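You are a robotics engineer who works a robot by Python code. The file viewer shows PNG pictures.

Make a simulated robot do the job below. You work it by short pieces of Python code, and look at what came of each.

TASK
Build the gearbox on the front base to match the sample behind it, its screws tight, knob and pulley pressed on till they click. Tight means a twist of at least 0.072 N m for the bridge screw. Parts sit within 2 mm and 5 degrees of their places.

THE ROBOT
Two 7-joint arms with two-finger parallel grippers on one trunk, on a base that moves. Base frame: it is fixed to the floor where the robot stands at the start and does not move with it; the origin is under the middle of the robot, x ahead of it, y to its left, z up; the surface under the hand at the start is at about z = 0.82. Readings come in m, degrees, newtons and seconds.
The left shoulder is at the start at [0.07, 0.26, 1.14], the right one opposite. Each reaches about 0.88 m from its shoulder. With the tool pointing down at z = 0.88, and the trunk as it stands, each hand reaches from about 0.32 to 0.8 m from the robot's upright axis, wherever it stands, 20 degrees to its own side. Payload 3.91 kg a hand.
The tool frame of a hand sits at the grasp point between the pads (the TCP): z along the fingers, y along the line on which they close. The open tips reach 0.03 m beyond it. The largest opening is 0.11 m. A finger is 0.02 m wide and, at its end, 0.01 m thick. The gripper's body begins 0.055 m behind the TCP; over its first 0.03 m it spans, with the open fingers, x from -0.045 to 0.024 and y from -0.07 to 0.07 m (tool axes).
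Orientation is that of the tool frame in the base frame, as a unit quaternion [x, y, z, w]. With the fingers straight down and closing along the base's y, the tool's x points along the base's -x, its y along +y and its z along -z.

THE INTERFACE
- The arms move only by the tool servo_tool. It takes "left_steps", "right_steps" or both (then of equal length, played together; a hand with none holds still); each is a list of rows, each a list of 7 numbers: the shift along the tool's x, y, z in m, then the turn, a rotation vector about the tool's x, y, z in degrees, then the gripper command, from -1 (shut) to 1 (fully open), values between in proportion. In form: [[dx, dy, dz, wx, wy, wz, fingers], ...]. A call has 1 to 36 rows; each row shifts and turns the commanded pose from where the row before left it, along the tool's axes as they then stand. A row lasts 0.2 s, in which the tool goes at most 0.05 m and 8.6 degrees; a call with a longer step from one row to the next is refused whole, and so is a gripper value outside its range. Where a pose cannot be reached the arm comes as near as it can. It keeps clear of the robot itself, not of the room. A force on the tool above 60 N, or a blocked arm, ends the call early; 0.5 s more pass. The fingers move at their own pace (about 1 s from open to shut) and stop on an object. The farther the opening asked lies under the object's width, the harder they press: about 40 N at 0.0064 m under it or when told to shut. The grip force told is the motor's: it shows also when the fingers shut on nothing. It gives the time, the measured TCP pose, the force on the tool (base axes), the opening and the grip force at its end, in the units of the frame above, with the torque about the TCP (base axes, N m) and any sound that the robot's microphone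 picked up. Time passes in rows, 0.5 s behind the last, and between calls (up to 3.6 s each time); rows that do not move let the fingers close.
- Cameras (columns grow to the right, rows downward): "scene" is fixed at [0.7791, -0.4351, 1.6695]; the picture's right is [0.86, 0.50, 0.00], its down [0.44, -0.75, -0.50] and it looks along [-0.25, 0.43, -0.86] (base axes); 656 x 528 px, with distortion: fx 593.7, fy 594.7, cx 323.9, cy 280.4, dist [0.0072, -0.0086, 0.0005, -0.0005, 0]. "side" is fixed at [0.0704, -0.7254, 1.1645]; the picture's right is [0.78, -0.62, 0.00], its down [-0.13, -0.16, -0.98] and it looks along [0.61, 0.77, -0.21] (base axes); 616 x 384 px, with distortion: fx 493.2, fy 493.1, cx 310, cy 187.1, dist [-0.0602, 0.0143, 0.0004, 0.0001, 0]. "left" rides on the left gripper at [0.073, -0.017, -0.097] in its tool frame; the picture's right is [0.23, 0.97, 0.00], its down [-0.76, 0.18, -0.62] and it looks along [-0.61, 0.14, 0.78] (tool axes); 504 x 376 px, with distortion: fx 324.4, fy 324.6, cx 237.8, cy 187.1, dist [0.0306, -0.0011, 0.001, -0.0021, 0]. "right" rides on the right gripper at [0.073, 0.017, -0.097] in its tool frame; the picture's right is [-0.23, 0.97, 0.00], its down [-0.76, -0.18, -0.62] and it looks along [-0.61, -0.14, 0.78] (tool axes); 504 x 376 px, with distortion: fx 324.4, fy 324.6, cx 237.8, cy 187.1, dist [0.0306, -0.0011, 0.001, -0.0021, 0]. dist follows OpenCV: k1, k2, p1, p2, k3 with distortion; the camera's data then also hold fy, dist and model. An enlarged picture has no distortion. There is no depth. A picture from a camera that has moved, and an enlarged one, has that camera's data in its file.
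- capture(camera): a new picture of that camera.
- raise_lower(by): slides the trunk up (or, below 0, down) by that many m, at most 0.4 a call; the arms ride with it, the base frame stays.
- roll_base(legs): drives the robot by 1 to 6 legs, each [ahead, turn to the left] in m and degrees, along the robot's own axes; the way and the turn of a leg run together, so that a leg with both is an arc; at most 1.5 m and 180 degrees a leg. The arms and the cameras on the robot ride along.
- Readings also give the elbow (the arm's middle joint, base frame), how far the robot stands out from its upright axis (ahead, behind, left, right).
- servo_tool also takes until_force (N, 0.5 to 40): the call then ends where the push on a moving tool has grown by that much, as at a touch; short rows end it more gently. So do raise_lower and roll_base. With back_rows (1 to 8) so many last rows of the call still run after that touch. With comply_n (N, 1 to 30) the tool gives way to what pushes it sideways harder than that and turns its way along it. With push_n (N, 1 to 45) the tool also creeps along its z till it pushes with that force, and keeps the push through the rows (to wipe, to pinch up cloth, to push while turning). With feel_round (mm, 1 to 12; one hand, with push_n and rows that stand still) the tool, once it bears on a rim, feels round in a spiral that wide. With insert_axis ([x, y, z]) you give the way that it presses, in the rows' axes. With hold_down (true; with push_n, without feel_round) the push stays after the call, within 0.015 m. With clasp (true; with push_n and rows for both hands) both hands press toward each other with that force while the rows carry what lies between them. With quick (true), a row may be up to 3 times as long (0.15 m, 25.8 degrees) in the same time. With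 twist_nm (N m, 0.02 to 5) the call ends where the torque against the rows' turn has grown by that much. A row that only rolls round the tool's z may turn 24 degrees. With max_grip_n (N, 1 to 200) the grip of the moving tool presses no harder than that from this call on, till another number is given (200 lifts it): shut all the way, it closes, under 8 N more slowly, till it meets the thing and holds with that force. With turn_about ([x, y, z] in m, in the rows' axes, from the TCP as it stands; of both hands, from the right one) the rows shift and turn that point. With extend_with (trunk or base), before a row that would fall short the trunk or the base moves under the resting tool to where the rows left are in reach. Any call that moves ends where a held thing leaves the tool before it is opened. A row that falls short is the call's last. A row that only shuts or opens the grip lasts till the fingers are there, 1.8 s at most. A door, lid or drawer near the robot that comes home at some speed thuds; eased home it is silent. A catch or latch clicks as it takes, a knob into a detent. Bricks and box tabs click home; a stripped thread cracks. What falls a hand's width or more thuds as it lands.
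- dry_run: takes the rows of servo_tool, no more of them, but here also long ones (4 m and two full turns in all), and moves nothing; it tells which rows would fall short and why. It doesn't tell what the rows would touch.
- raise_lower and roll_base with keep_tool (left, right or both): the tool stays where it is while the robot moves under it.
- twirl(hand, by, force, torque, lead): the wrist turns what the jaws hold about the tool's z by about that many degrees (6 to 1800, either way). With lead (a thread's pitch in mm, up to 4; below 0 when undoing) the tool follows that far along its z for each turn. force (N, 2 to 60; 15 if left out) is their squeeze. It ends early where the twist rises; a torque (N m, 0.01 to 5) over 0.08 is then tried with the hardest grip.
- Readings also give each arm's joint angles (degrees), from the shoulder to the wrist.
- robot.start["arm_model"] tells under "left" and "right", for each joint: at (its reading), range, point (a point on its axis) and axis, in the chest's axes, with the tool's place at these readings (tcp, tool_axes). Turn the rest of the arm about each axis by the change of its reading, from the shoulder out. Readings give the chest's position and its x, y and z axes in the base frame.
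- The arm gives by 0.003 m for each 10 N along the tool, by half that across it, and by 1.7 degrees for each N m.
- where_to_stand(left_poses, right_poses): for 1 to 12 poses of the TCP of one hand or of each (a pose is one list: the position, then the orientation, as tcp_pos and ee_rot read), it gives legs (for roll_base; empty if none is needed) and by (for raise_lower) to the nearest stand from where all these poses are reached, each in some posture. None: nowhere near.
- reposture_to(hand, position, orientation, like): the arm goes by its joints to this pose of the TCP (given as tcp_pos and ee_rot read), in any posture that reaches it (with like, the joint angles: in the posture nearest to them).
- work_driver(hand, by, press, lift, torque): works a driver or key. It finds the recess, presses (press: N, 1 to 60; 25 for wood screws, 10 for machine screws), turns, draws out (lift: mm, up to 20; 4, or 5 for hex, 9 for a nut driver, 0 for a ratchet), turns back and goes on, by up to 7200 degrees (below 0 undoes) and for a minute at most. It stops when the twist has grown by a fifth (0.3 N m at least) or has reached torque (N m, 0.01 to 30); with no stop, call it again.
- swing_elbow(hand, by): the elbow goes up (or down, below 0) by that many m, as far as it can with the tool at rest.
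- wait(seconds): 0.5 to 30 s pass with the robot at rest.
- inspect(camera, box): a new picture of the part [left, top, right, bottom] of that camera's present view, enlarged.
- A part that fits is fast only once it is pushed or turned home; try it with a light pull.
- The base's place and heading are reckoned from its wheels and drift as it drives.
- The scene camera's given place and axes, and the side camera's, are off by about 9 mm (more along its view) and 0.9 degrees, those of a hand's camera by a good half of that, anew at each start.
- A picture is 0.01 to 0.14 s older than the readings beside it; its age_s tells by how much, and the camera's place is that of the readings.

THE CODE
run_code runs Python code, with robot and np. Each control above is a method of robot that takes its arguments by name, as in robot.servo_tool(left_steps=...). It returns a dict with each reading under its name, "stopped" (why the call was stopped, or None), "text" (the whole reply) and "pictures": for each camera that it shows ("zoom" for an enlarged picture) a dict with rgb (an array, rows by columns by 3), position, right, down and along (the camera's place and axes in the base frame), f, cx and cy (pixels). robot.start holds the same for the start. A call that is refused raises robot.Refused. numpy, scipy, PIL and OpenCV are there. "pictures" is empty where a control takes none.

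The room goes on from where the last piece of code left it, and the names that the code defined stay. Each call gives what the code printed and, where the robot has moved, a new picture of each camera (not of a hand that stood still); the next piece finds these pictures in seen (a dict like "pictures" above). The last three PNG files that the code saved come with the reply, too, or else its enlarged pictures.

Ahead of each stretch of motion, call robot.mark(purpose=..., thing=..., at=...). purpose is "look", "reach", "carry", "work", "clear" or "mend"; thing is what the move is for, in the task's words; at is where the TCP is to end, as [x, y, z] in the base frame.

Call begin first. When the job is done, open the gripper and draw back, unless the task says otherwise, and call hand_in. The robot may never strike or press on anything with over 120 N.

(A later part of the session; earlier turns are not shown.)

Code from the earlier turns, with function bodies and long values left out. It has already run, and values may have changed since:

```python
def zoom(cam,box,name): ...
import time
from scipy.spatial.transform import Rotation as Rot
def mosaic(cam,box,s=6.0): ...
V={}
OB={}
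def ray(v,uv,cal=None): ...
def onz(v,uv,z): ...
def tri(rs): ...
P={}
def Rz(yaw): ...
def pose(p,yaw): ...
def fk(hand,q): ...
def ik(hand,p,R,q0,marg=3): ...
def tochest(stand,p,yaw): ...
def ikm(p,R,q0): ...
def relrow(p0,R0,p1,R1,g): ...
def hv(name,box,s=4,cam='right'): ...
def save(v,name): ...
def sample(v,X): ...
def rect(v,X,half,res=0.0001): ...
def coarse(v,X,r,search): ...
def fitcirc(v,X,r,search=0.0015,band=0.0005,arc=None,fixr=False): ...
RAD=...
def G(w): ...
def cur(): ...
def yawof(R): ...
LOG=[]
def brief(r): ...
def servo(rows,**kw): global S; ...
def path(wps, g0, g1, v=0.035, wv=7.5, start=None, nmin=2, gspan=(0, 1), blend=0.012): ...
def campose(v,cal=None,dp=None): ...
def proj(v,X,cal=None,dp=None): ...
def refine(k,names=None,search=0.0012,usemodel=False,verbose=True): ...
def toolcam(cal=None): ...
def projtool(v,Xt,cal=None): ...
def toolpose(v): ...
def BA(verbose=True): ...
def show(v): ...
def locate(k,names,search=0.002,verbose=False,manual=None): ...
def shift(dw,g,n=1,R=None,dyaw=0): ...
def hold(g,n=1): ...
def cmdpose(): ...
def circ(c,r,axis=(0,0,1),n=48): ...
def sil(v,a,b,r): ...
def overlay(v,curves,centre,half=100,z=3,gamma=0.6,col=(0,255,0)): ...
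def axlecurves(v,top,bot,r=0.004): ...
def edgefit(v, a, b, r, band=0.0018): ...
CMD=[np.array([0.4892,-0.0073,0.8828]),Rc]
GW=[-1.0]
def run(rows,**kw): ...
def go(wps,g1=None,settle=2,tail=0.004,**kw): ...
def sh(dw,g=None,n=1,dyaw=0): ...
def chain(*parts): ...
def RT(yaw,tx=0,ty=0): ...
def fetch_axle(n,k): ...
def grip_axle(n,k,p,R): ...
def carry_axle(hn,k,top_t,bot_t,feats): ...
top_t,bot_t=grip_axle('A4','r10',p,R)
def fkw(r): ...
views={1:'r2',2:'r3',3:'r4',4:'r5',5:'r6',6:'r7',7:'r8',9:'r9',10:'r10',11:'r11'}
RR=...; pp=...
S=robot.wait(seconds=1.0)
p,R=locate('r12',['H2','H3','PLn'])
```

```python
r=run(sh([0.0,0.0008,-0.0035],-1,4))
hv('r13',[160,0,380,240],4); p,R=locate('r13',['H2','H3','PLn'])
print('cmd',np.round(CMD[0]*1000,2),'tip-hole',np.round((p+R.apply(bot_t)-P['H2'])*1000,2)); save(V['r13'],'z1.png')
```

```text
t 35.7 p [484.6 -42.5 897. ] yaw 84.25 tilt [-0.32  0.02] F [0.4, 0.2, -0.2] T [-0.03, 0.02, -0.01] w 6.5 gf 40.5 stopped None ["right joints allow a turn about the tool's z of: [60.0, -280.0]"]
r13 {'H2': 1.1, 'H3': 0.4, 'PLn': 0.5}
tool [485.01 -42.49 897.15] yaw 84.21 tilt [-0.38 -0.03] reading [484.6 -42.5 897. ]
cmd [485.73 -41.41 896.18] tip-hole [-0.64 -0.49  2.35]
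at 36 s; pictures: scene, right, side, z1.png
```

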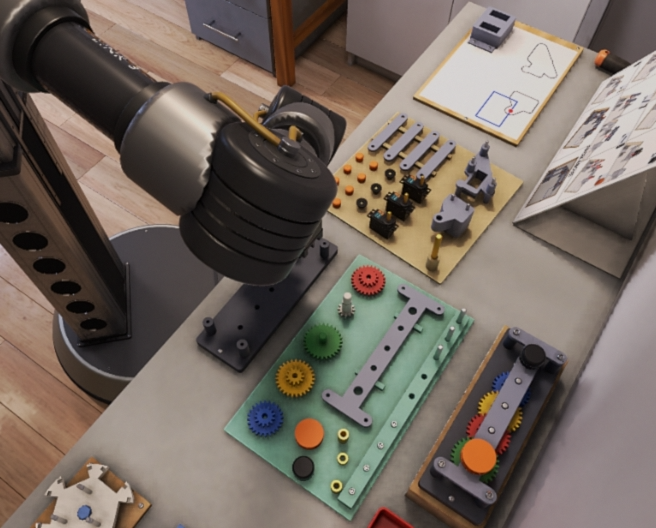

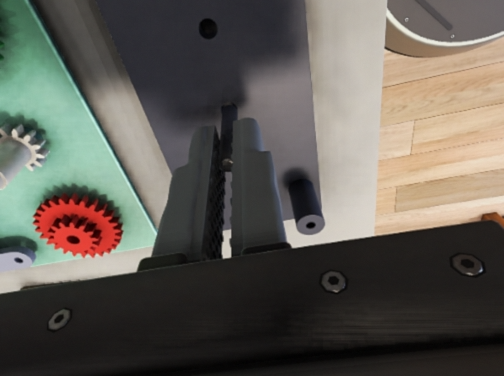

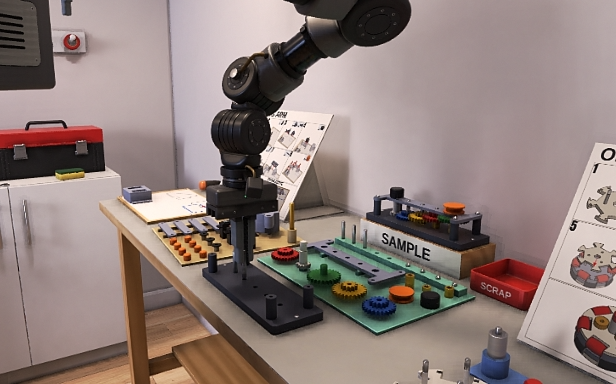

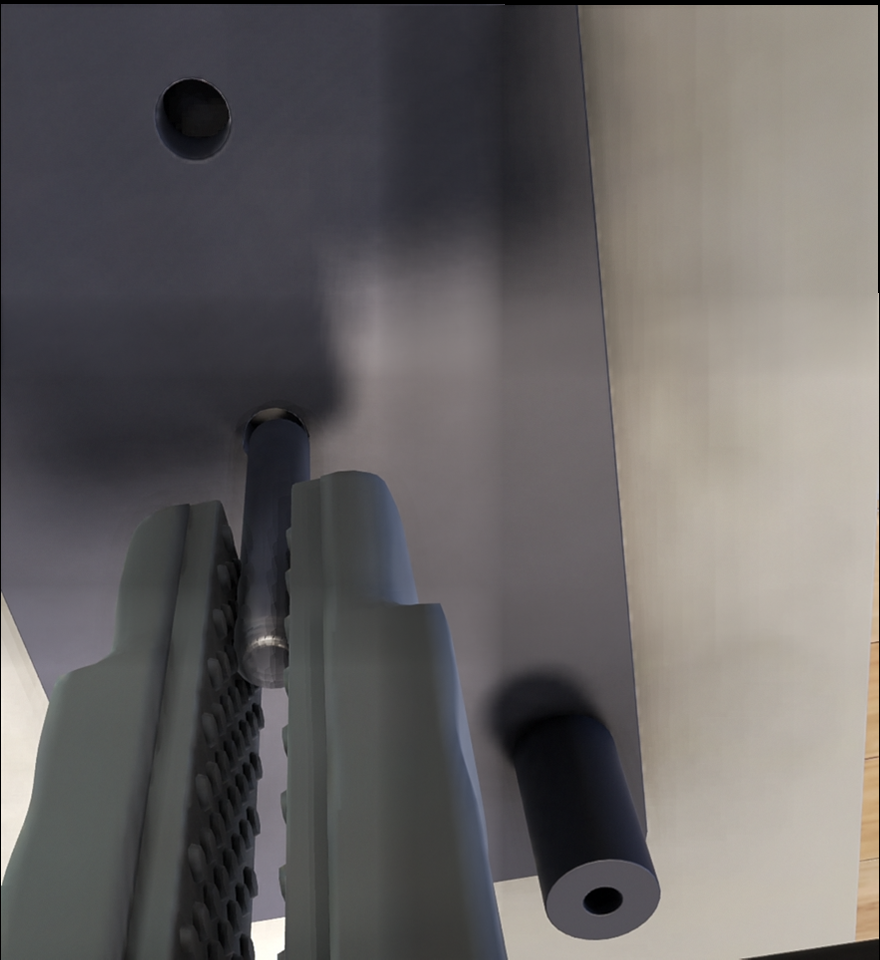

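```python
def insert_axle(corr,k,feats,hn,gap=0.002):
    r=run(sh([corr[0],corr[1],-gap],-1,2)+sh([0,0,-0.003],-1,2)+sh([0,0,-0.006],-1,3)+sh([0,0,-0.006],-1,5),until_force=7)
    hv(k,[100,0,380,240],4); p,R=locate(k,feats); tip=p+R.apply(bot_t)-P[hn]
    print('cmd',np.round(CMD[0]*1000,2),'tip-hole',np.round(tip*1000,2)); CMD[0][2]=(p[2]+r['right_tcp_pos'][2])/2
    return tip
tip=insert_axle([0.0004,0.0001],'r14',['H3','PLn'],'H2'); save(V['r14'],'z1.png')
```

```text
t 38.4 p [485.9 -42.8 884.8] yaw 84.16 tilt [-0.49 -0.14] F [0.2, -1.1, 0.0] T [-0.02, -0.03, 0.0] w 6.5 gf 40.1 stopped stopped in row 11 (right hand): the force on the tool changed by as much as was asked; the commanded pose now lies on the row's line, as far along as the tool got ["right joints allow a turn about the tool's z of: [60.0, -280.0]", "stopped in row 11 (right hand): the force on the tool changed by as much as was asked; the commanded pose now lies on the row's line, as far along as the tool got"]
r14 {'H3': 0.2}
tool [485.65 -41.79 885.02] yaw 84.22 tilt [-0.42 -0.11] reading [485.9 -42.8 884.8]
cmd [486.13 -41.31 884.8 ] tip-hole [-0.04  0.13 -9.77]
at 38 s; pictures: scene, right, side, z1.png
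```

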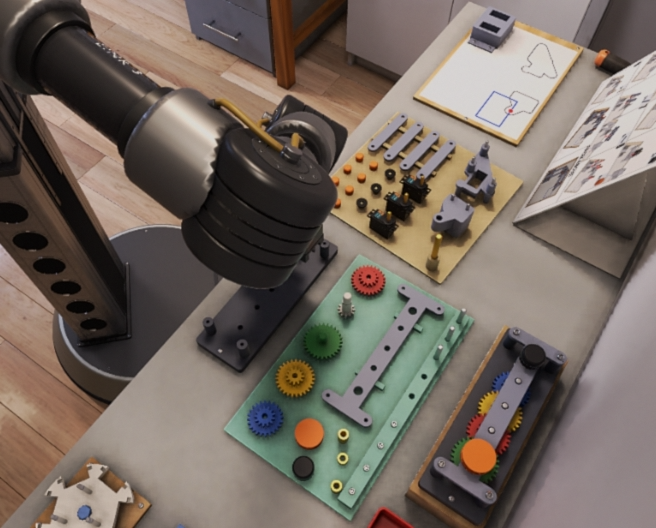

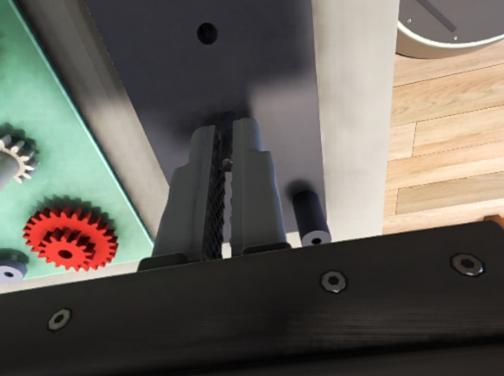

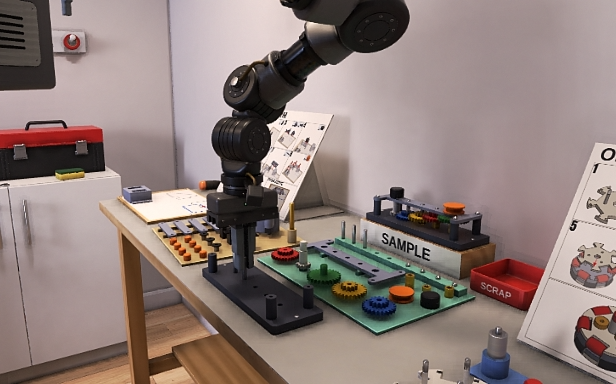

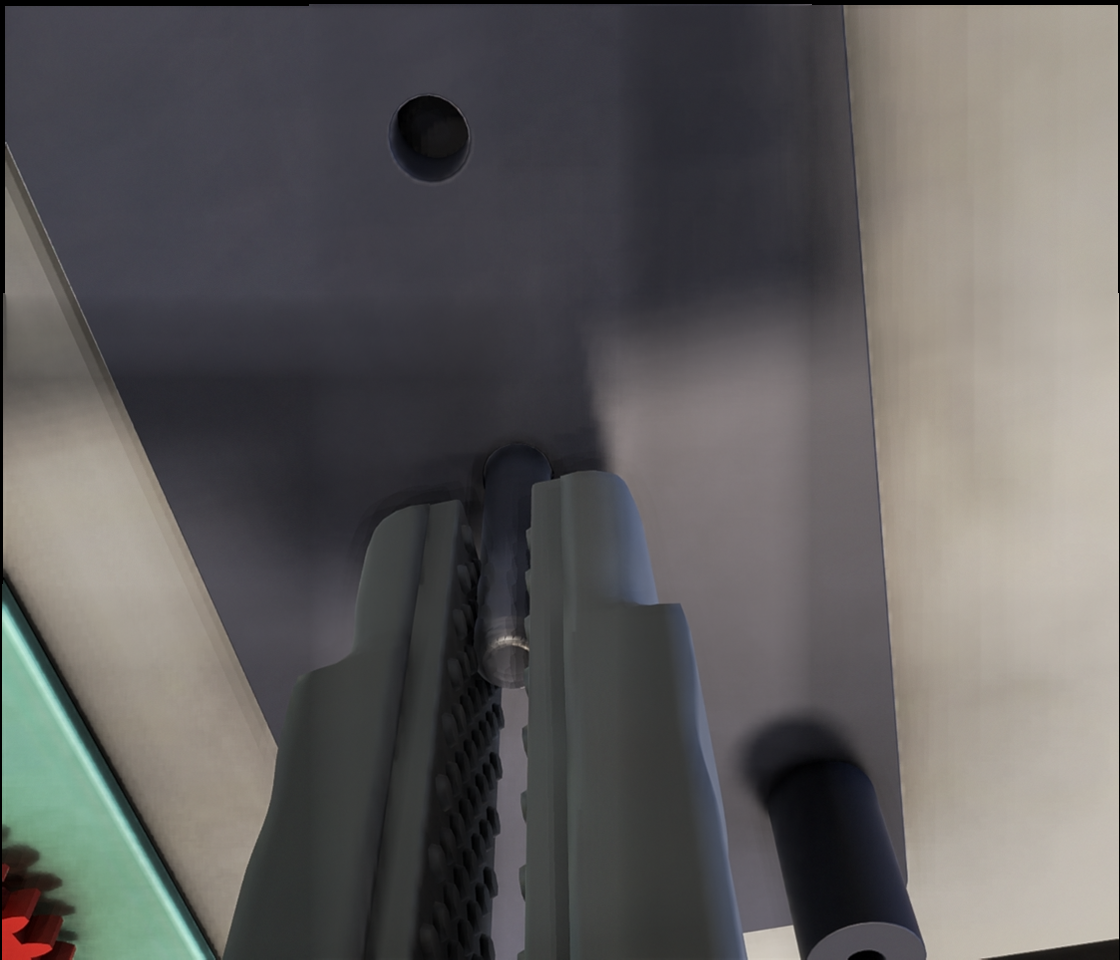

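```python
CMD[0]=CMD[0]+np.array([-0.0003,-0.0002,0])
TAIL=np.array([0.007,0.0045,0.003,0.002,0.0015,0.001,0.0007])
def go(wps,g1=None,tail=TAIL,**kw):
    g0=GW[0]; g1=g0 if g1 is None else g1
    wps=list(wps); pe,Re=wps[-1]; Re=Re if isinstance(Re,Rot) else Rz(Re)
    if tail is None: return path(wps,g0,g1,start=tuple(CMD),**kw)
    wps[-1]=(np.array(pe,float)+[0,0,tail.sum()],Re)
    rows=path(wps,g0,g1,start=tuple(CMD),**kw)
    for t in tail: rows+=shift([0,0,-t],g1,1,Re)
    return rows
def fetch_axle(n,k):
    a=P[n]; c=CMD[0].copy(); Rf=CMD[1]
    robot.mark(purpose='clear',thing='axle',at=[float(c[0]),float(c[1]),0.917])
    run(hold(G(0.02),2)+sh([0,0,0.012],G(0.02))+sh([0,0,0.022],G(0.02)))
    robot.mark(purpose='reach',thing='axle',at=[float(a[0]),float(a[1]),0.886])
    u=(a-c)[:2]; u=u/np.linalg.norm(u)
    run(go([([c[0]+0.025*u[0],c[1]+0.025*u[1],0.945],Rf),([a[0]-0.03*u[0],a[1]-0.03*u[1],0.945],Rf),([a[0],a[1],0.925],Rf),([a[0],a[1],0.8858],Rf)],v=0.03))
    hv(k,[150,0,440,240],4); p,R=locate(k,['B4','B3','B2','B1','BLn','BLf'])
    print('cmd',np.round(CMD[0]*1000,2),'axle in tool',np.round(R.inv().apply(a-p)*1000,2))
    return p,R
def grip_axle(n,k,p,R):
    a=P[n]; d=a-(p+CMD[0])/2-R.apply([0,-0.0001,0]); d[2]=0
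    assert np.linalg.norm(d)<0.002
    run(sh(d,G(0.013))+hold(G(0.010))+hold(-1,2))
    hv(k,[150,0,440,240],4); p,R=locate(k,['B4','B3','B2','B1','BLn','BLf'])
    top=R.inv().apply(a-p); bot=R.inv().apply(a-[0,0,0.0505]-p); print('cmd',np.round(CMD[0]*1000,2),'in hand',np.round(top*1000,2),np.round(bot*1000,2))
    top[1]=-0.0001; bot[1]=-0.00015
    assert 0.005<S['right_gripper_width']<0.008
    return top,bot
def carry_axle(hn,k,top_t,bot_t,feats):
    c=CMD[0].copy(); Rf=CMD[1]; Ra=RT(84.2,-0.40,-0.08)
    h=P[hn]-Ra.apply(bot_t); u=(h-c)[:2]; u/=np.linalg.norm(u)
    robot.mark(purpose='carry',thing='axle',at=[float(h[0]),float(h[1]),0.884])
    run(go([([c[0],c[1],0.912],Rf),([c[0]+0.008*u[0],c[1]+0.008*u[1],0.95],Rf),([c[0]+0.05*u[0],c[1]+0.05*u[1],0.965],Rf),([h[0]-0.03*u[0],h[1]-0.03*u[1],0.96],Rf),([h[0],h[1],0.942],Rf),([h[0],h[1],h[2]+0.003],Rf)],v=0.03))
    hv(k,[100,0,380,240],4); p,R=locate(k,feats)
    top=p+R.apply(top_t); bot=p+R.apply(bot_t)
    uv=proj(V['side0'],bot)/6+[195,178]; V['s']=mosaic('side',[uv[0]-50,uv[1]-40,uv[0]+50,uv[1]+22],6)
    print('cmd',np.round(CMD[0]*1000,2),'tip-hole',np.round((bot-P[hn])*1000,2))
    for kk in(k,'s'): print(kk,np.round(edgefit(V[kk],bot+(top-bot)*0.05,bot+(top-bot)*0.15,0.004)[0]*1000,2))
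    save(np.hstack([overlay(V[kk],axlecurves(V[kk],top,bot)+[circ(P[hn],0.0043)],bot,h_,z_) for kk,h_,z_ in((k,100,3),('s',60,5))]),'z1.png')
    return p,R,bot
p,R=fetch_axle('A3','r15')
top_t,bot_t=grip_axle('A3','r16',p,R)
p,R,bot=carry_axle('H3','r17',top_t,bot_t,['H3','H4'])
```

```text
t 40.2 p [484.6 -43.6 919.7] yaw 84.16 tilt [-0.33 -0.15] F [0.5, 0.5, -0.1] T [0.01, 0.01, 0.01] w 20.2 gf 0.1 stopped None ["right joints allow a turn about the tool's z of: [60.0, -280.0]"]
t 44.4 p [755.6 -66.6 886.4] yaw 84.16 tilt [-0.33 -0.15] F [-0.3, -0.4, 0.4] T [0.01, -0.01, 0.01] w 20.2 gf 0.0 stopped None ["right joints allow a turn about the tool's z of: [130.0, -250.0]"]
r15 {'B3': 0.2, 'B2': 0.2, 'B1': 0.1, 'BLn': 0.0, 'BLf': 0.1}
tool [756.01 -66.34 886.05] yaw 84.24 tilt [-0.34 -0.11] reading [755.6 -66.6 886.4]
cmd [756.43 -66.39 885.8 ] axle in tool [-0.02 -0.48  9.89]
t 46.0 p [755.8 -66.8 886.6] yaw 84.32 tilt [-0.42 -0.22] F [0.8, 0.0, 0.6] T [-0.03, 0.0, 0.05] w 6.4 gf 40.0 stopped None ["right joints allow a turn about the tool's z of: [130.0, -250.0]"]
r16 {'B3': 0.3, 'B2': 0.2, 'B1': 0.1, 'BLn': 0.1, 'BLf': 0.2}
tool [756.3  -66.45 886.12] yaw 84.26 tilt [-0.36 -0.11] reading [755.8 -66.8 886.6]
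cmd [756.54 -66.4  885.8 ] in hand [-0.1  -0.18  9.96] [-0.23 -0.49 60.46]
t 50.5 p [480.9 -85.  897.4] yaw 84.25 tilt [-0.42 -0.22] F [-0.4, 0.0, -0.8] T [0.03, -0.01, 0.0] w 6.4 gf 39.8 stopped None ["right joints allow a turn about the tool's z of: [60.0, -270.0]"]
r17 {'H3': 0.5, 'H4': 0.4}
tool [480.62 -83.83 897.71] yaw 84.15 tilt [-0.47 -0.12] reading [480.9 -85.  897.4]
cmd [481.49 -82.92 897.41] tip-hole [-0.94 -0.95  3.3 ]
r17 [0.15 0.06]
s [-0.15 -0.3 ]
at 51 s; pictures: scene, right, side, z1.png
```

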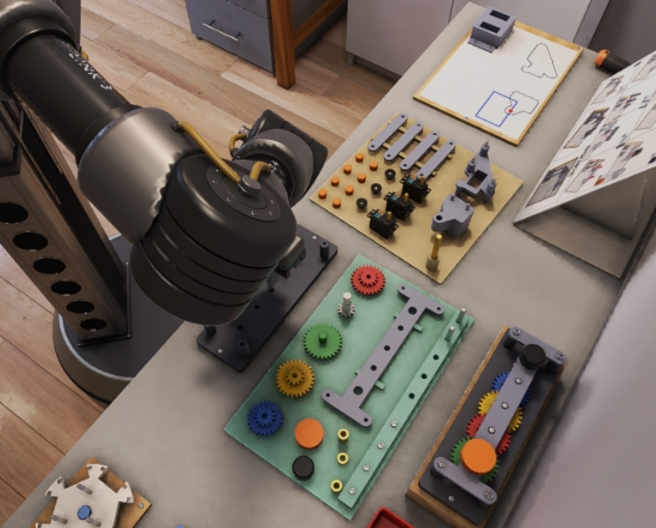

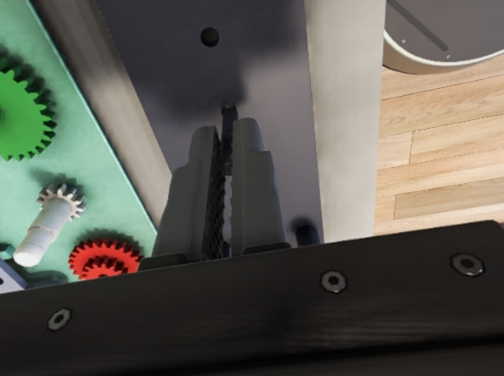

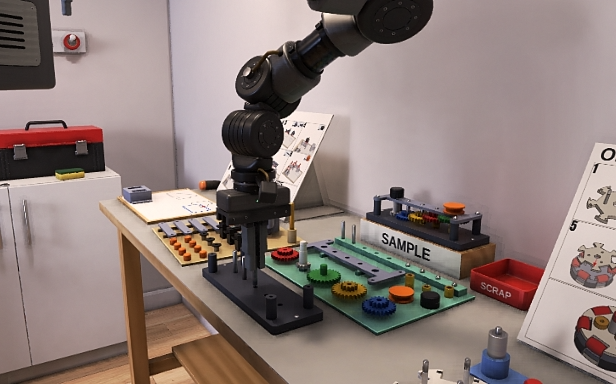

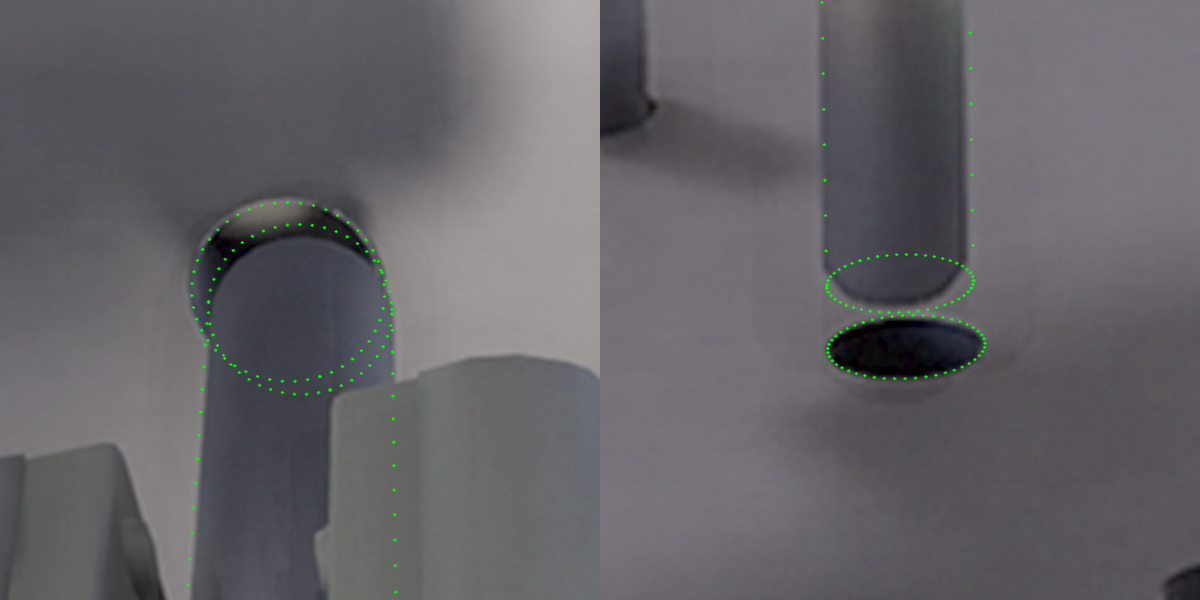

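```python
def insert_axle(corr,k,feats,hn,gap=0.0025):
    r=run(sh([corr[0],corr[1],-gap*0.5],-1,1)+sh([0,0,-gap*0.5],-1,1)+sh([0,0,-0.003],-1,2)+sh([0,0,-0.006],-1,3)+sh([0,0,-0.006],-1,5),until_force=7)
    hv(k,[100,0,380,240],4); p,R=locate(k,feats); tip=p+R.apply(bot_t)-P[hn]
    print('cmd',np.round(CMD[0]*1000,2),'tip-hole',np.round(tip*1000,2)); CMD[0][2]=(p[2]+r['right_tcp_pos'][2])/2
    return tip
tip=insert_axle([0.0009,0.0006],'r18',['H4'],'H3'); save(V['r18'],'z1.png')
```

```text
t 53.5 p [480.7 -83.4 883.9] yaw 84.25 tilt [-0.1 -0.4] F [0.6, 0.2, -0.1] T [-0.02, -0.01, -0.03] w 6.4 gf 40.2 stopped stopped in row 12 (right hand): the force on the tool changed by as much as was asked; the commanded pose now lies on the row's line, as far along as the tool got ["right joints allow a turn about the tool's z of: [70.0, -270.0]", "stopped in row 12 (right hand): the force on the tool changed by as much as was asked; the commanded pose now lies on the row's line, as far along as the tool got"]
r18 {'H4': 0.0}
tool [481.28 -82.57 883.31] yaw 84.26 tilt [-0.22 -0.42] reading [480.7 -83.4 883.9]
cmd [482.39 -82.32 883.9 ] tip-hole [-2.00e-02 -1.00e-02 -1.11e+01]
at 53 s; pictures: scene, right, side, z1.png
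```

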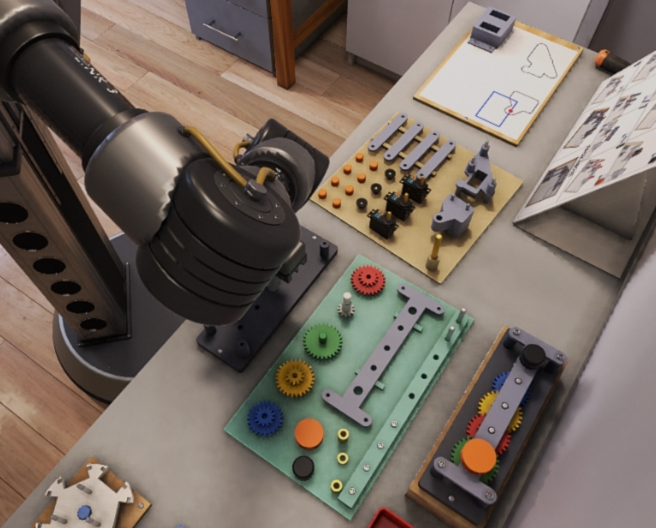

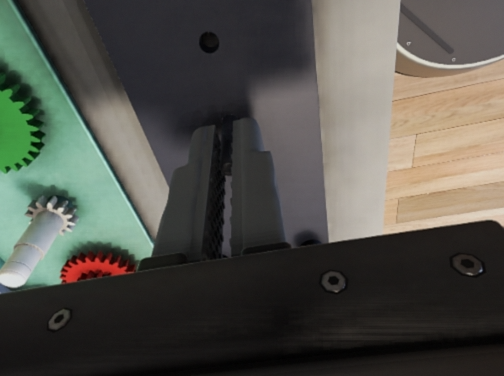

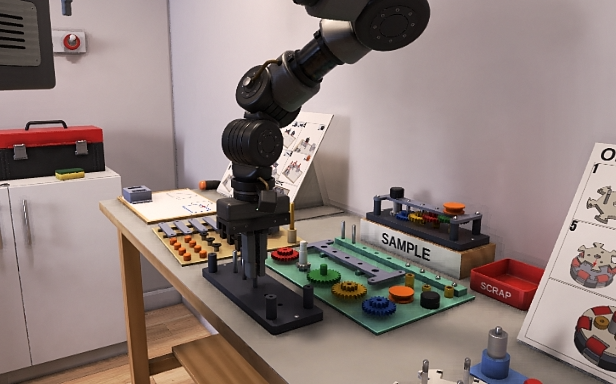

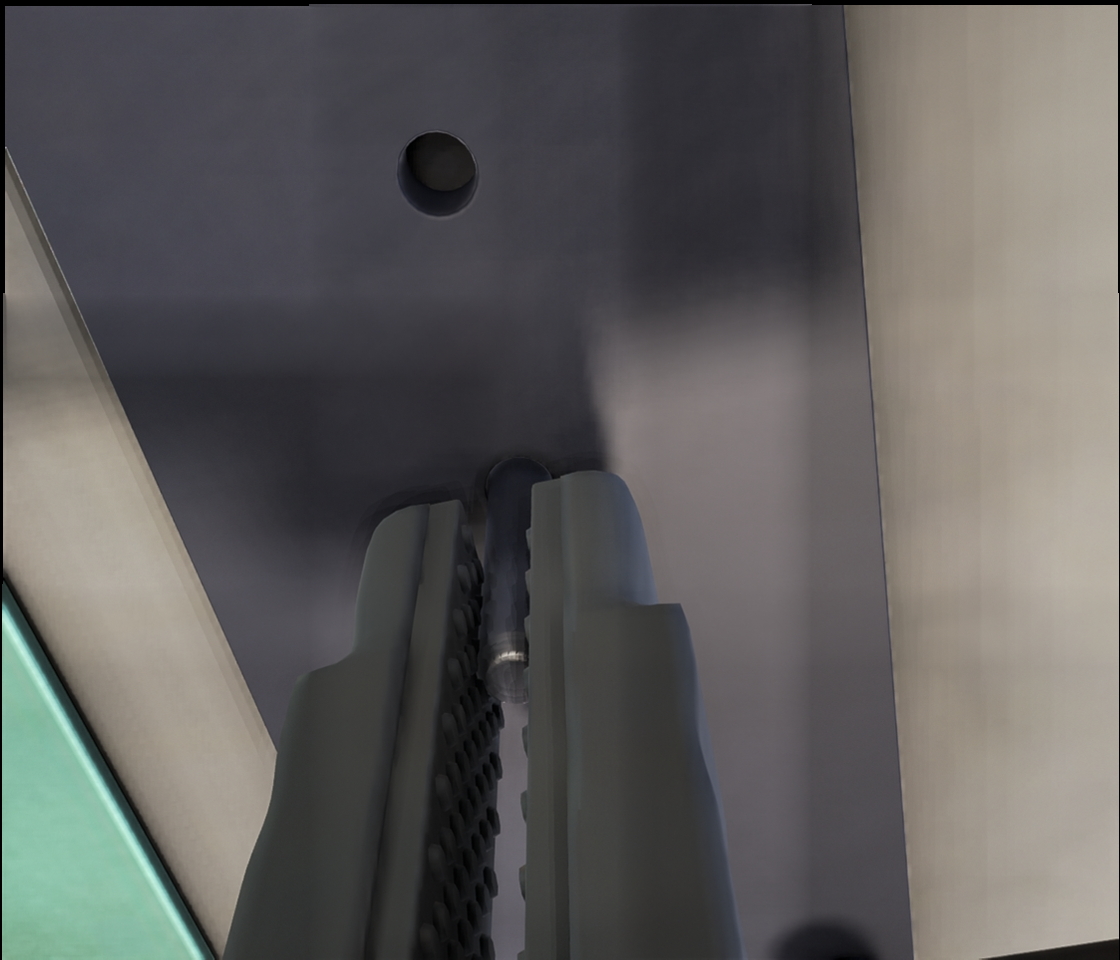

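```python
CMD[0]=CMD[0]+np.array([-0.0006,-0.0003,0])
p,R=fetch_axle('A2','r19')
top_t,bot_t=grip_axle('A2','r20',p,R)
p,R,bot=carry_axle('H4','r21',top_t,bot_t,['H4','H5'])
```

```text
t 55.0 p [480.5 -83.9 918.4] yaw 84.41 tilt [-0.25 -0.23] F [-0.5, -0.2, 0.7] T [-0.01, 0.0, -0.01] w 20.6 gf 0.1 stopped None ["right joints allow a turn about the tool's z of: [60.0, -280.0]"]
t 59.3 p [759.6 -31.5 886.1] yaw 84.32 tilt [-0.08 -0.08] F [1.1, 0.3, -0.4] T [0.03, 0.0, 0.02] w 20.6 gf 0.0 stopped None ["right joints allow a turn about the tool's z of: [130.0, -250.0]"]
r19 {'B2': 0.3, 'B1': 0.1, 'BLn': 0.2, 'BLf': 0.3}
tool [759.67 -30.47 885.97] yaw 84.31 tilt [-0.05 -0.12] reading [759.6 -31.5 886.1]
cmd [760.01 -30.76 885.8 ] axle in tool [ 0.23 -0.38  9.81]
t 60.7 p [760.1 -31.3 886.5] yaw 84.32 tilt [-0.08 -0.08] F [-0.4, -0.5, 0.0] T [0.0, -0.02, 0.01] w 6.2 gf 39.4 stopped None ["right joints allow a turn about the tool's z of: [130.0, -250.0]"]
r20 {'B2': 0.1, 'B1': 0.1, 'BLf': 0.2}
tool [760.21 -30.28 886.27] yaw 84.32 tilt [-0.11 -0.08] reading [760.1 -31.3 886.5]
cmd [760.09 -30.9  885.8 ] in hand [ 0.49  0.13 10.11] [4.100e-01 5.000e-02 6.061e+01]
t 65.4 p [ 476.4 -119.7  898.4] yaw 84.41 tilt [-0.16  0.01] F [-1.1, 0.3, -0.3] T [0.01, 0.02, 0.02] w 6.2 gf 40.3 stopped None ["right joints allow a turn about the tool's z of: [70.0, -270.0]"]
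r21 {'H4': 0.1, 'H5': 0.0}
tool [ 477.09 -120.46  897.57] yaw 84.35 tilt [-0.07 -0.05] reading [ 476.4 -119.7  898.4]
cmd [ 477.68 -120.09  897.56] tip-hole [-0.24 -0.33  3.01]
r21 [0.12 0.06]
s [-0.21 -0.33]
at 65 s; pictures: scene, right, side, z1.png
```

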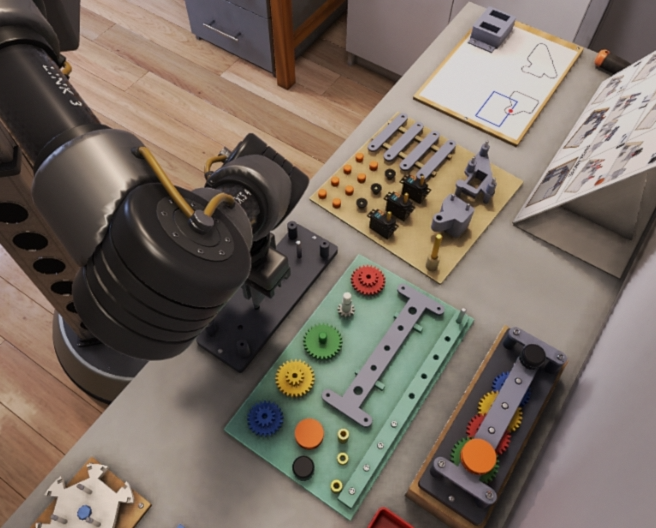

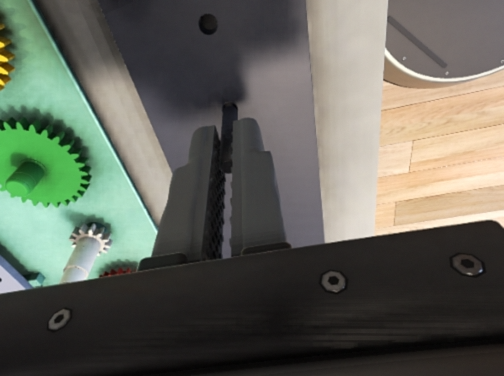

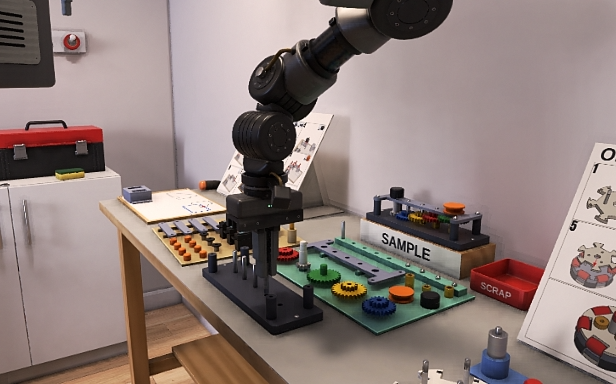

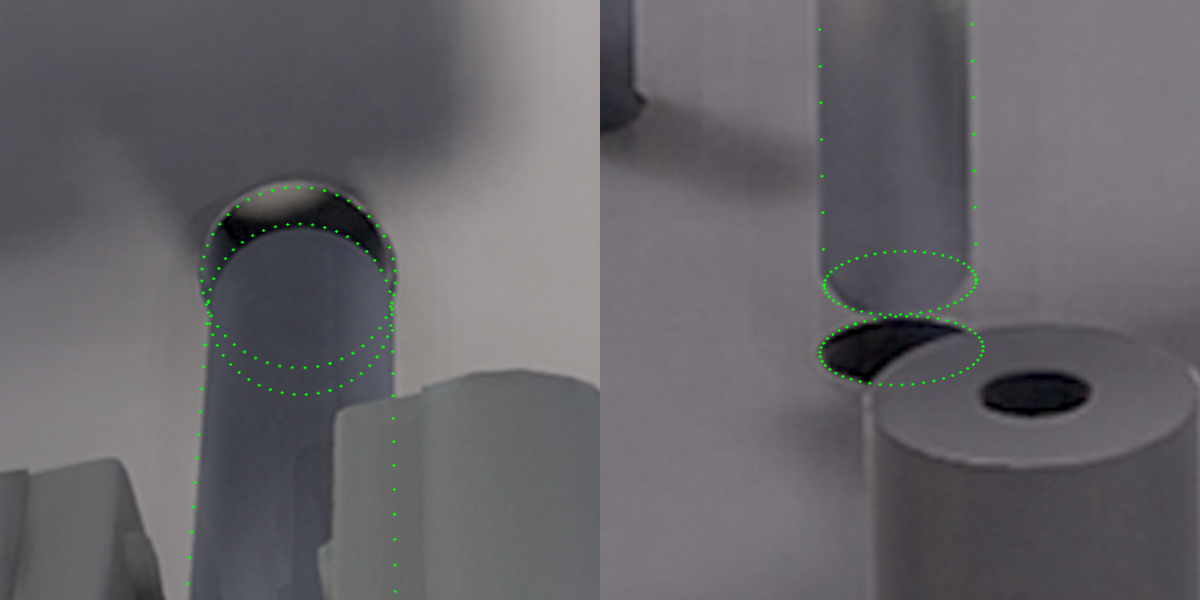

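```python
tip=insert_axle([0.0003,0.0001],'r22',['H5'],'H4')
assert tip[2]<-0.009
CMD[1]=RT(84.15,-0.1,-0.07); CMD[0]=CMD[0]+np.array([-0.0003,0,0])
p,R=fetch_axle('A1','r23')
top_t,bot_t=grip_axle('A1','r24',p,R)
def carry_axle(hn,k,top_t,bot_t,feats):
    c=CMD[0].copy(); Rf=CMD[1]; Ra=cur()[1]
    h=P[hn]-Ra.apply(bot_t); u=(h-c)[:2]; u/=np.linalg.norm(u)
    robot.mark(purpose='carry',thing='axle',at=[float(h[0]),float(h[1]),0.884])
    run(go([([c[0],c[1],0.912],Rf),([c[0]+0.008*u[0],c[1]+0.008*u[1],0.945],Rf),([c[0]+0.05*u[0],c[1]+0.05*u[1],0.96],Rf),([h[0]-0.03*u[0],h[1]-0.03*u[1],0.952],Rf),([h[0],h[1],0.938],Rf),([h[0],h[1],h[2]+0.003],Rf)],v=0.03))
    hv(k,[100,0,380,240],4); p,R=locate(k,feats)
    top=p+R.apply(top_t); bot=p+R.apply(bot_t)
    uv=proj(V['side0'],bot)/6+[195,178]; V['s']=mosaic('side',[uv[0]-50,uv[1]-40,uv[0]+50,uv[1]+22],6)
    print('cmd',np.round(CMD[0]*1000,2),'tip-hole',np.round((bot-P[hn])*1000,2))
    for kk in(k,'s'): print(kk,np.round(edgefit(V[kk],bot+(top-bot)*0.05,bot+(top-bot)*0.15,0.004)[0]*1000,2))
    save(np.hstack([overlay(V[kk],axlecurves(V[kk],top,bot)+[circ(P[hn],0.0043)],bot,h_,z_) for kk,h_,z_ in((k,100,3),('s',60,5))]),'z1.png')
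    return p,R,bot
p,R,bot=carry_axle('H5','r25',top_t,bot_t,['H5','PRn','PRf'])
```

```text
t 68.2 p [ 475.2 -120.1  884. ] yaw 84.41 tilt [-0.16  0.01] F [0.2, 0.0, 0.9] T [-0.01, -0.02, 0.01] w 6.2 gf 40.0 stopped stopped in row 11 (right hand): the force on the tool changed by as much as was asked; the commanded pose now lies on the row's line, as far along as the tool got ["right joints allow a turn about the tool's z of: [70.0, -270.0]", "stopped in row 11 (right hand): the force on the tool changed by as much as was asked; the commanded pose now lies on the row's line, as far along as the tool got"]
r22 {'H5': 0.1}
tool [ 477.27 -120.37  884.84] yaw 84.23 tilt [-0.08 -0.05] reading [ 475.2 -120.1  884. ]
cmd [ 477.98 -119.99  884.  ] tip-hole [-0.07 -0.25 -9.72]
t 69.7 p [ 475.6 -121.2  917.1] yaw 84.32 tilt [0. 0.] F [0.0, -0.3, 0.5] T [0.02, 0.03, -0.01] w 20.4 gf 0.0 stopped None ["right joints allow a turn about the tool's z of: [70.0, -270.0]"]
t 74.4 p [763.1   4.9 885.6] yaw 84.32 tilt [-0.08 -0.08] F [-0.1, 0.0, 0.5] T [0.0, 0.0, 0.05] w 20.4 gf 0.0 stopped None ["right joints allow a turn about the tool's z of: [140.0, -250.0]"]
r23 {'B1': 0.4, 'BLf': 0.5}
tool [763.78   4.55 885.53] yaw 84.22 tilt [-0.04 -0.13] reading [763.1   4.9 885.6]
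cmd [763.45   5.05 885.8 ] axle in tool [-0.49  0.38  9.38]
t 75.5 p [763.3   4.9 886.4] yaw 84.32 tilt [-0.08 -0.08] F [-0.5, 0.2, -0.7] T [-0.01, 0.01, 0.0] w 6.7 gf 39.8 stopped None ["right joints allow a turn about the tool's z of: [140.0, -250.0]"]
r24 {'B1': 0.3, 'BLf': 0.4}
tool [763.8    5.34 885.83] yaw 84.29 tilt [-0.08 -0.15] reading [763.3   4.9 886.4]
cmd [763.19   5.31 885.8 ] in hand [0.3  0.3  9.67] [ 0.16  0.24 60.17]
t 80.4 p [ 471.8 -162.9  897.9] yaw 84.32 tilt [-0.08 -0.08] F [-0.2, -0.1, 0.4] T [0.0, 0.02, 0.0] w 6.7 gf 39.7 stopped None ["right joints allow a turn about the tool's z of: [80.0, -260.0]"]
r25 {'H5': 0.3, 'PRn': 0.7, 'PRf': 0.4}
tool [ 472.43 -162.85  897.63] yaw 84.32 tilt [-0.13 -0.09] reading [ 471.8 -162.9  897.9]
cmd [ 473.08 -162.14  897.12] tip-hole [-0.69 -0.72  3.51]
r25 [0.06 0.03]
s [-1.05 -0.09]
at 80 s; pictures: scene, right, side, z1.png
```

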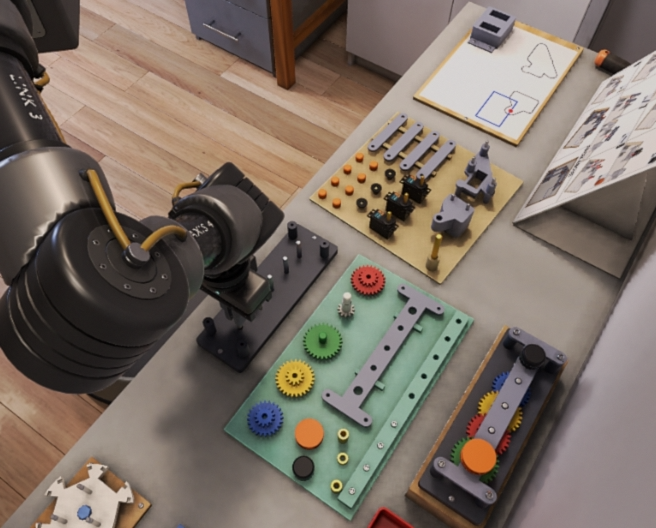

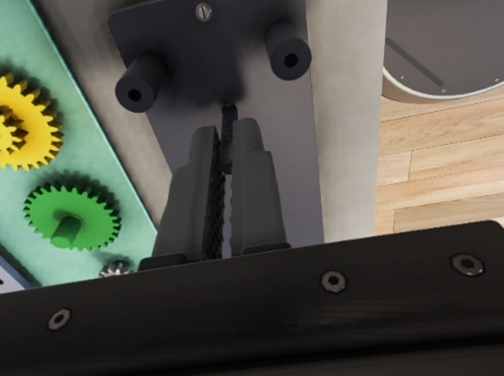

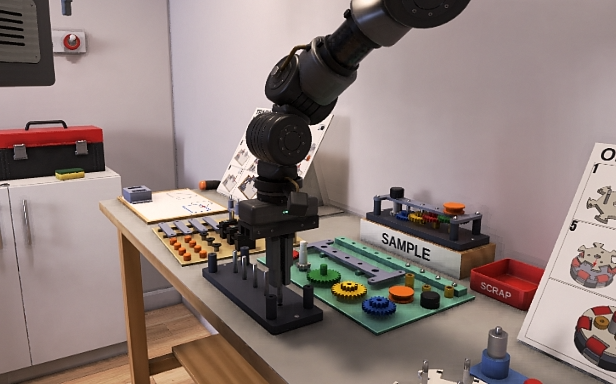

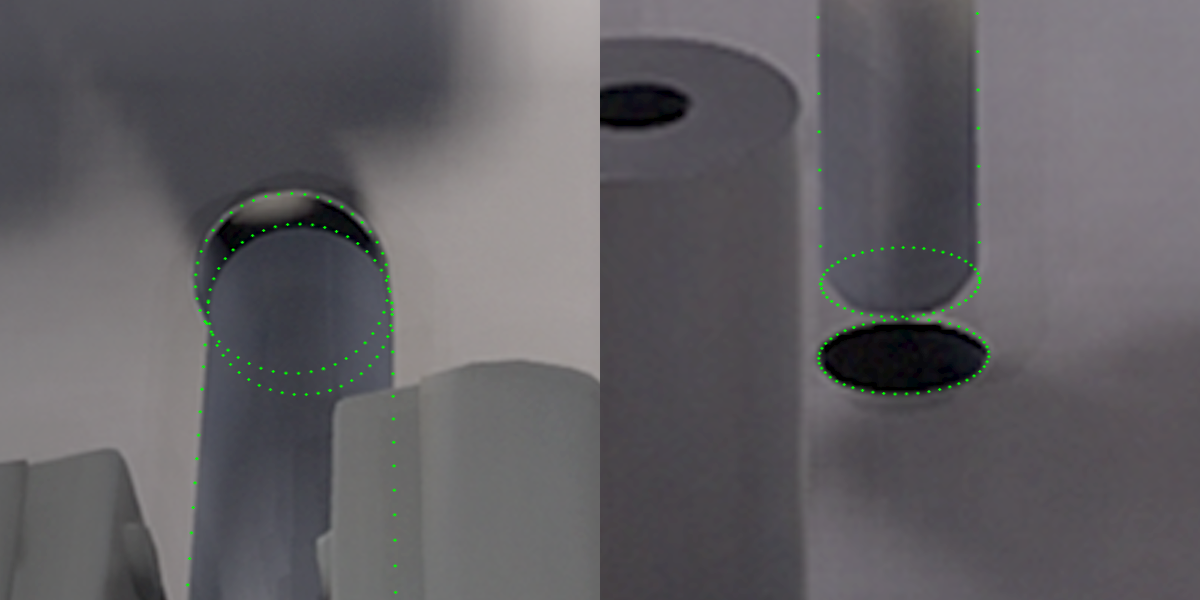

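```python
tip=insert_axle([0.0007,0.0005],'r26',['PRn','PRf'],'H5')
t0=time.time()
for k in ['r8','r14','r18','r22','r12','r13']: OB.pop(k,None)
BA(); print(time.time()-t0)
for n in ['H1','H2','H3','H4','H5','tall','short','mid','rk1','rk2','pulley','knob','BRf','M3','red','white','green','yellow','blue']: print(n,np.round(P[n]*1000,2))
v=V['scene0']; im=rect(v,np.array([0.69,-0.265,0.838]),0.065,0.00013).astype(np.uint8); save(im,'z1.png')
V['s']=mosaic('side',[195,225,335,335],6); save(V['s'],'z2.png')
```

```text
t 83.4 p [ 472.  -162.1  884. ] yaw 84.32 tilt [-0.08 -0.08] F [-0.3, -0.1, 0.9] T [0.01, 0.0, 0.01] w 6.7 gf 39.9 stopped stopped in row 12 (right hand): the force on the tool changed by as much as was asked; the commanded pose now lies on the row's line, as far along as the tool got ["right joints allow a turn about the tool's z of: [80.0, -260.0]", "stopped in row 12 (right hand): the force on the tool changed by as much as was asked; the commanded pose now lies on the row's line, as far along as the tool got"]
r26 {'PRn': 0.3, 'PRf': 0.3}
tool [ 473.49 -162.02  883.86] yaw 84.38 tilt [-0.24  0.02] reading [ 472.  -162.1  884. ]
cmd [ 473.78 -161.64  884.  ] tip-hole [  0.24   0.22 -10.26]
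scene [-13.9  13.9   6.9] [-0.11  1.11  1.47]
side [-3.9  0.4 -4. ] [-0.13  1.08  0.06]
left [-0.7 -2.5  4.8] [0.13 0.01 0.09]
right [ 2.5 -0.1 -0.2] [ 0.13  0.52 -0.16]
FP [ 9.99 29.84  0.74] [[-1.0, -0.5], [3.0, -0.5], [0.9, 0.4], [0.2, -1.5], [-1.0, -0.9], [2.8, 0.7], [-1.7, 0.9], [-1.1, 0.1], [-0.9, 0.0], [0.6, 2.1]]
scene0 med 0.21 {'knob': 3.1} 
side0 med 0.34 {'M4': 3.1} 
right0 med 0.24 {} (array([-4.76, -8.19,  0.85]), array([ 0.04,  0.03, -0.88]))
left0 med 0.12 {} (array([10.69, -3.83, -0.49]), array([ 0.  ,  0.02, -0.75]))
r1 med 0.20 {} (array([-0.69,  0.29,  0.14]), array([ 0.02,  0.08, -0.06]))
r2 med 0.42 {} (array([ 0.26, -0.79, -0.17]), array([-0.06, -0.02, -0.06]))
scene1 med 0.12 {} 
r3 med 0.09 {} (array([-0.24,  0.09, -0.63]), array([-0.09, -0.  ,  0.04]))
r4 med 0.06 {} (array([-0.19,  0.74,  0.67]), array([ 0.07,  0.05, -0.  ]))
r5 med 0.08 {} (array([0.4 , 0.36, 0.02]), array([ 0.02, -0.02,  0.04]))
r6 med 0.10 {} (array([ 0.64, -0.77,  0.36]), array([-0.06, -0.01, -0.04]))
r7 med 0.03 {} (array([0.08, 0.09, 0.18]), array([ 0.  ,  0.01, -0.02]))
r9 med 0.08 {} (array([-0.2 , -0.4 ,  0.28]), array([0.  , 0.02, 0.04]))
r10 med 0.10 {} (array([ 0.11,  0.53, -0.28]), array([ 0.03, -0.02,  0.14]))
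r11 med 0.08 {} (array([-0.46,  0.04,  0.39]), array([ 0.03,  0.05, -0.07]))
r15 med 0.13 {} (array([ 1.08, -0.31,  0.46]), array([-0.  , -0.04, -0.03]))
r16 med 0.08 {} (array([ 1.12, -0.2 ,  0.35]), array([ 0.03, -0.06, -0.02]))
r17 med 0.27 {} (array([ 0.31, -0.09,  0.72]), array([ 0.02, -0.02, -0.02]))
r19 med 0.12 {} (array([ 0.84, -0.4 , -0.65]), array([-0.  , -0.06,  0.01]))
r20 med 0.07 {} (array([-1.13,  0.18,  0.18]), array([-0.01,  0.07, -0.03]))
r21 med 0.04 {} (array([-0.69, -0.05, -0.04]), array([ 0.  ,  0.04, -0.01]))
r23 med 0.21 {} (array([-0.11,  0.84, -0.4 ]), array([ 0.05, -0.03,  0.01]))
r24 med 0.12 {} (array([-0.04, -0.04, -0.49]), array([-0.01, -0.01, -0.02]))
r25 med 0.12 {} (array([-0.4 , -0.21, -0.23]), array([ 0.03, -0.04,  0.11]))
r26 med 0.10 {} (array([-0.66,  0.15, -0.92]), array([0.03, 0.01, 0.04]))
4.786832094192505
H1 [489.13  -7.22 834.03]
H2 [485.51 -43.03 834.04]
H3 [481.46 -82.84 834.03]
H4 [ 477.63 -120.62  834.04]
H5 [ 473.39 -162.43  834.03]
tall [ 689.5  -236.39  849.8 ]
short [ 702.35 -262.07  833.76]
mid [ 712.36 -299.43  841.81]
rk1 [ 720.45 -311.76  837.73]
rk2 [ 741.99 -314.12  837.74]
pulley [ 646.13 -254.92  840.03]
knob [ 661.34 -299.1   843.45]
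BRf [ 707.08 -201.34  839.82]
M3 [ 747.52 -326.21  824.99]
red [608.92   4.7  847.36]
white [602.13 -58.94 881.61]
green [ 595.98 -123.54  857.69]
yellow [ 588.68 -194.24  847.36]
blue [ 581.38 -265.9   847.37]
at 83 s; pictures: scene, right, side, z1.png, z2.png
```

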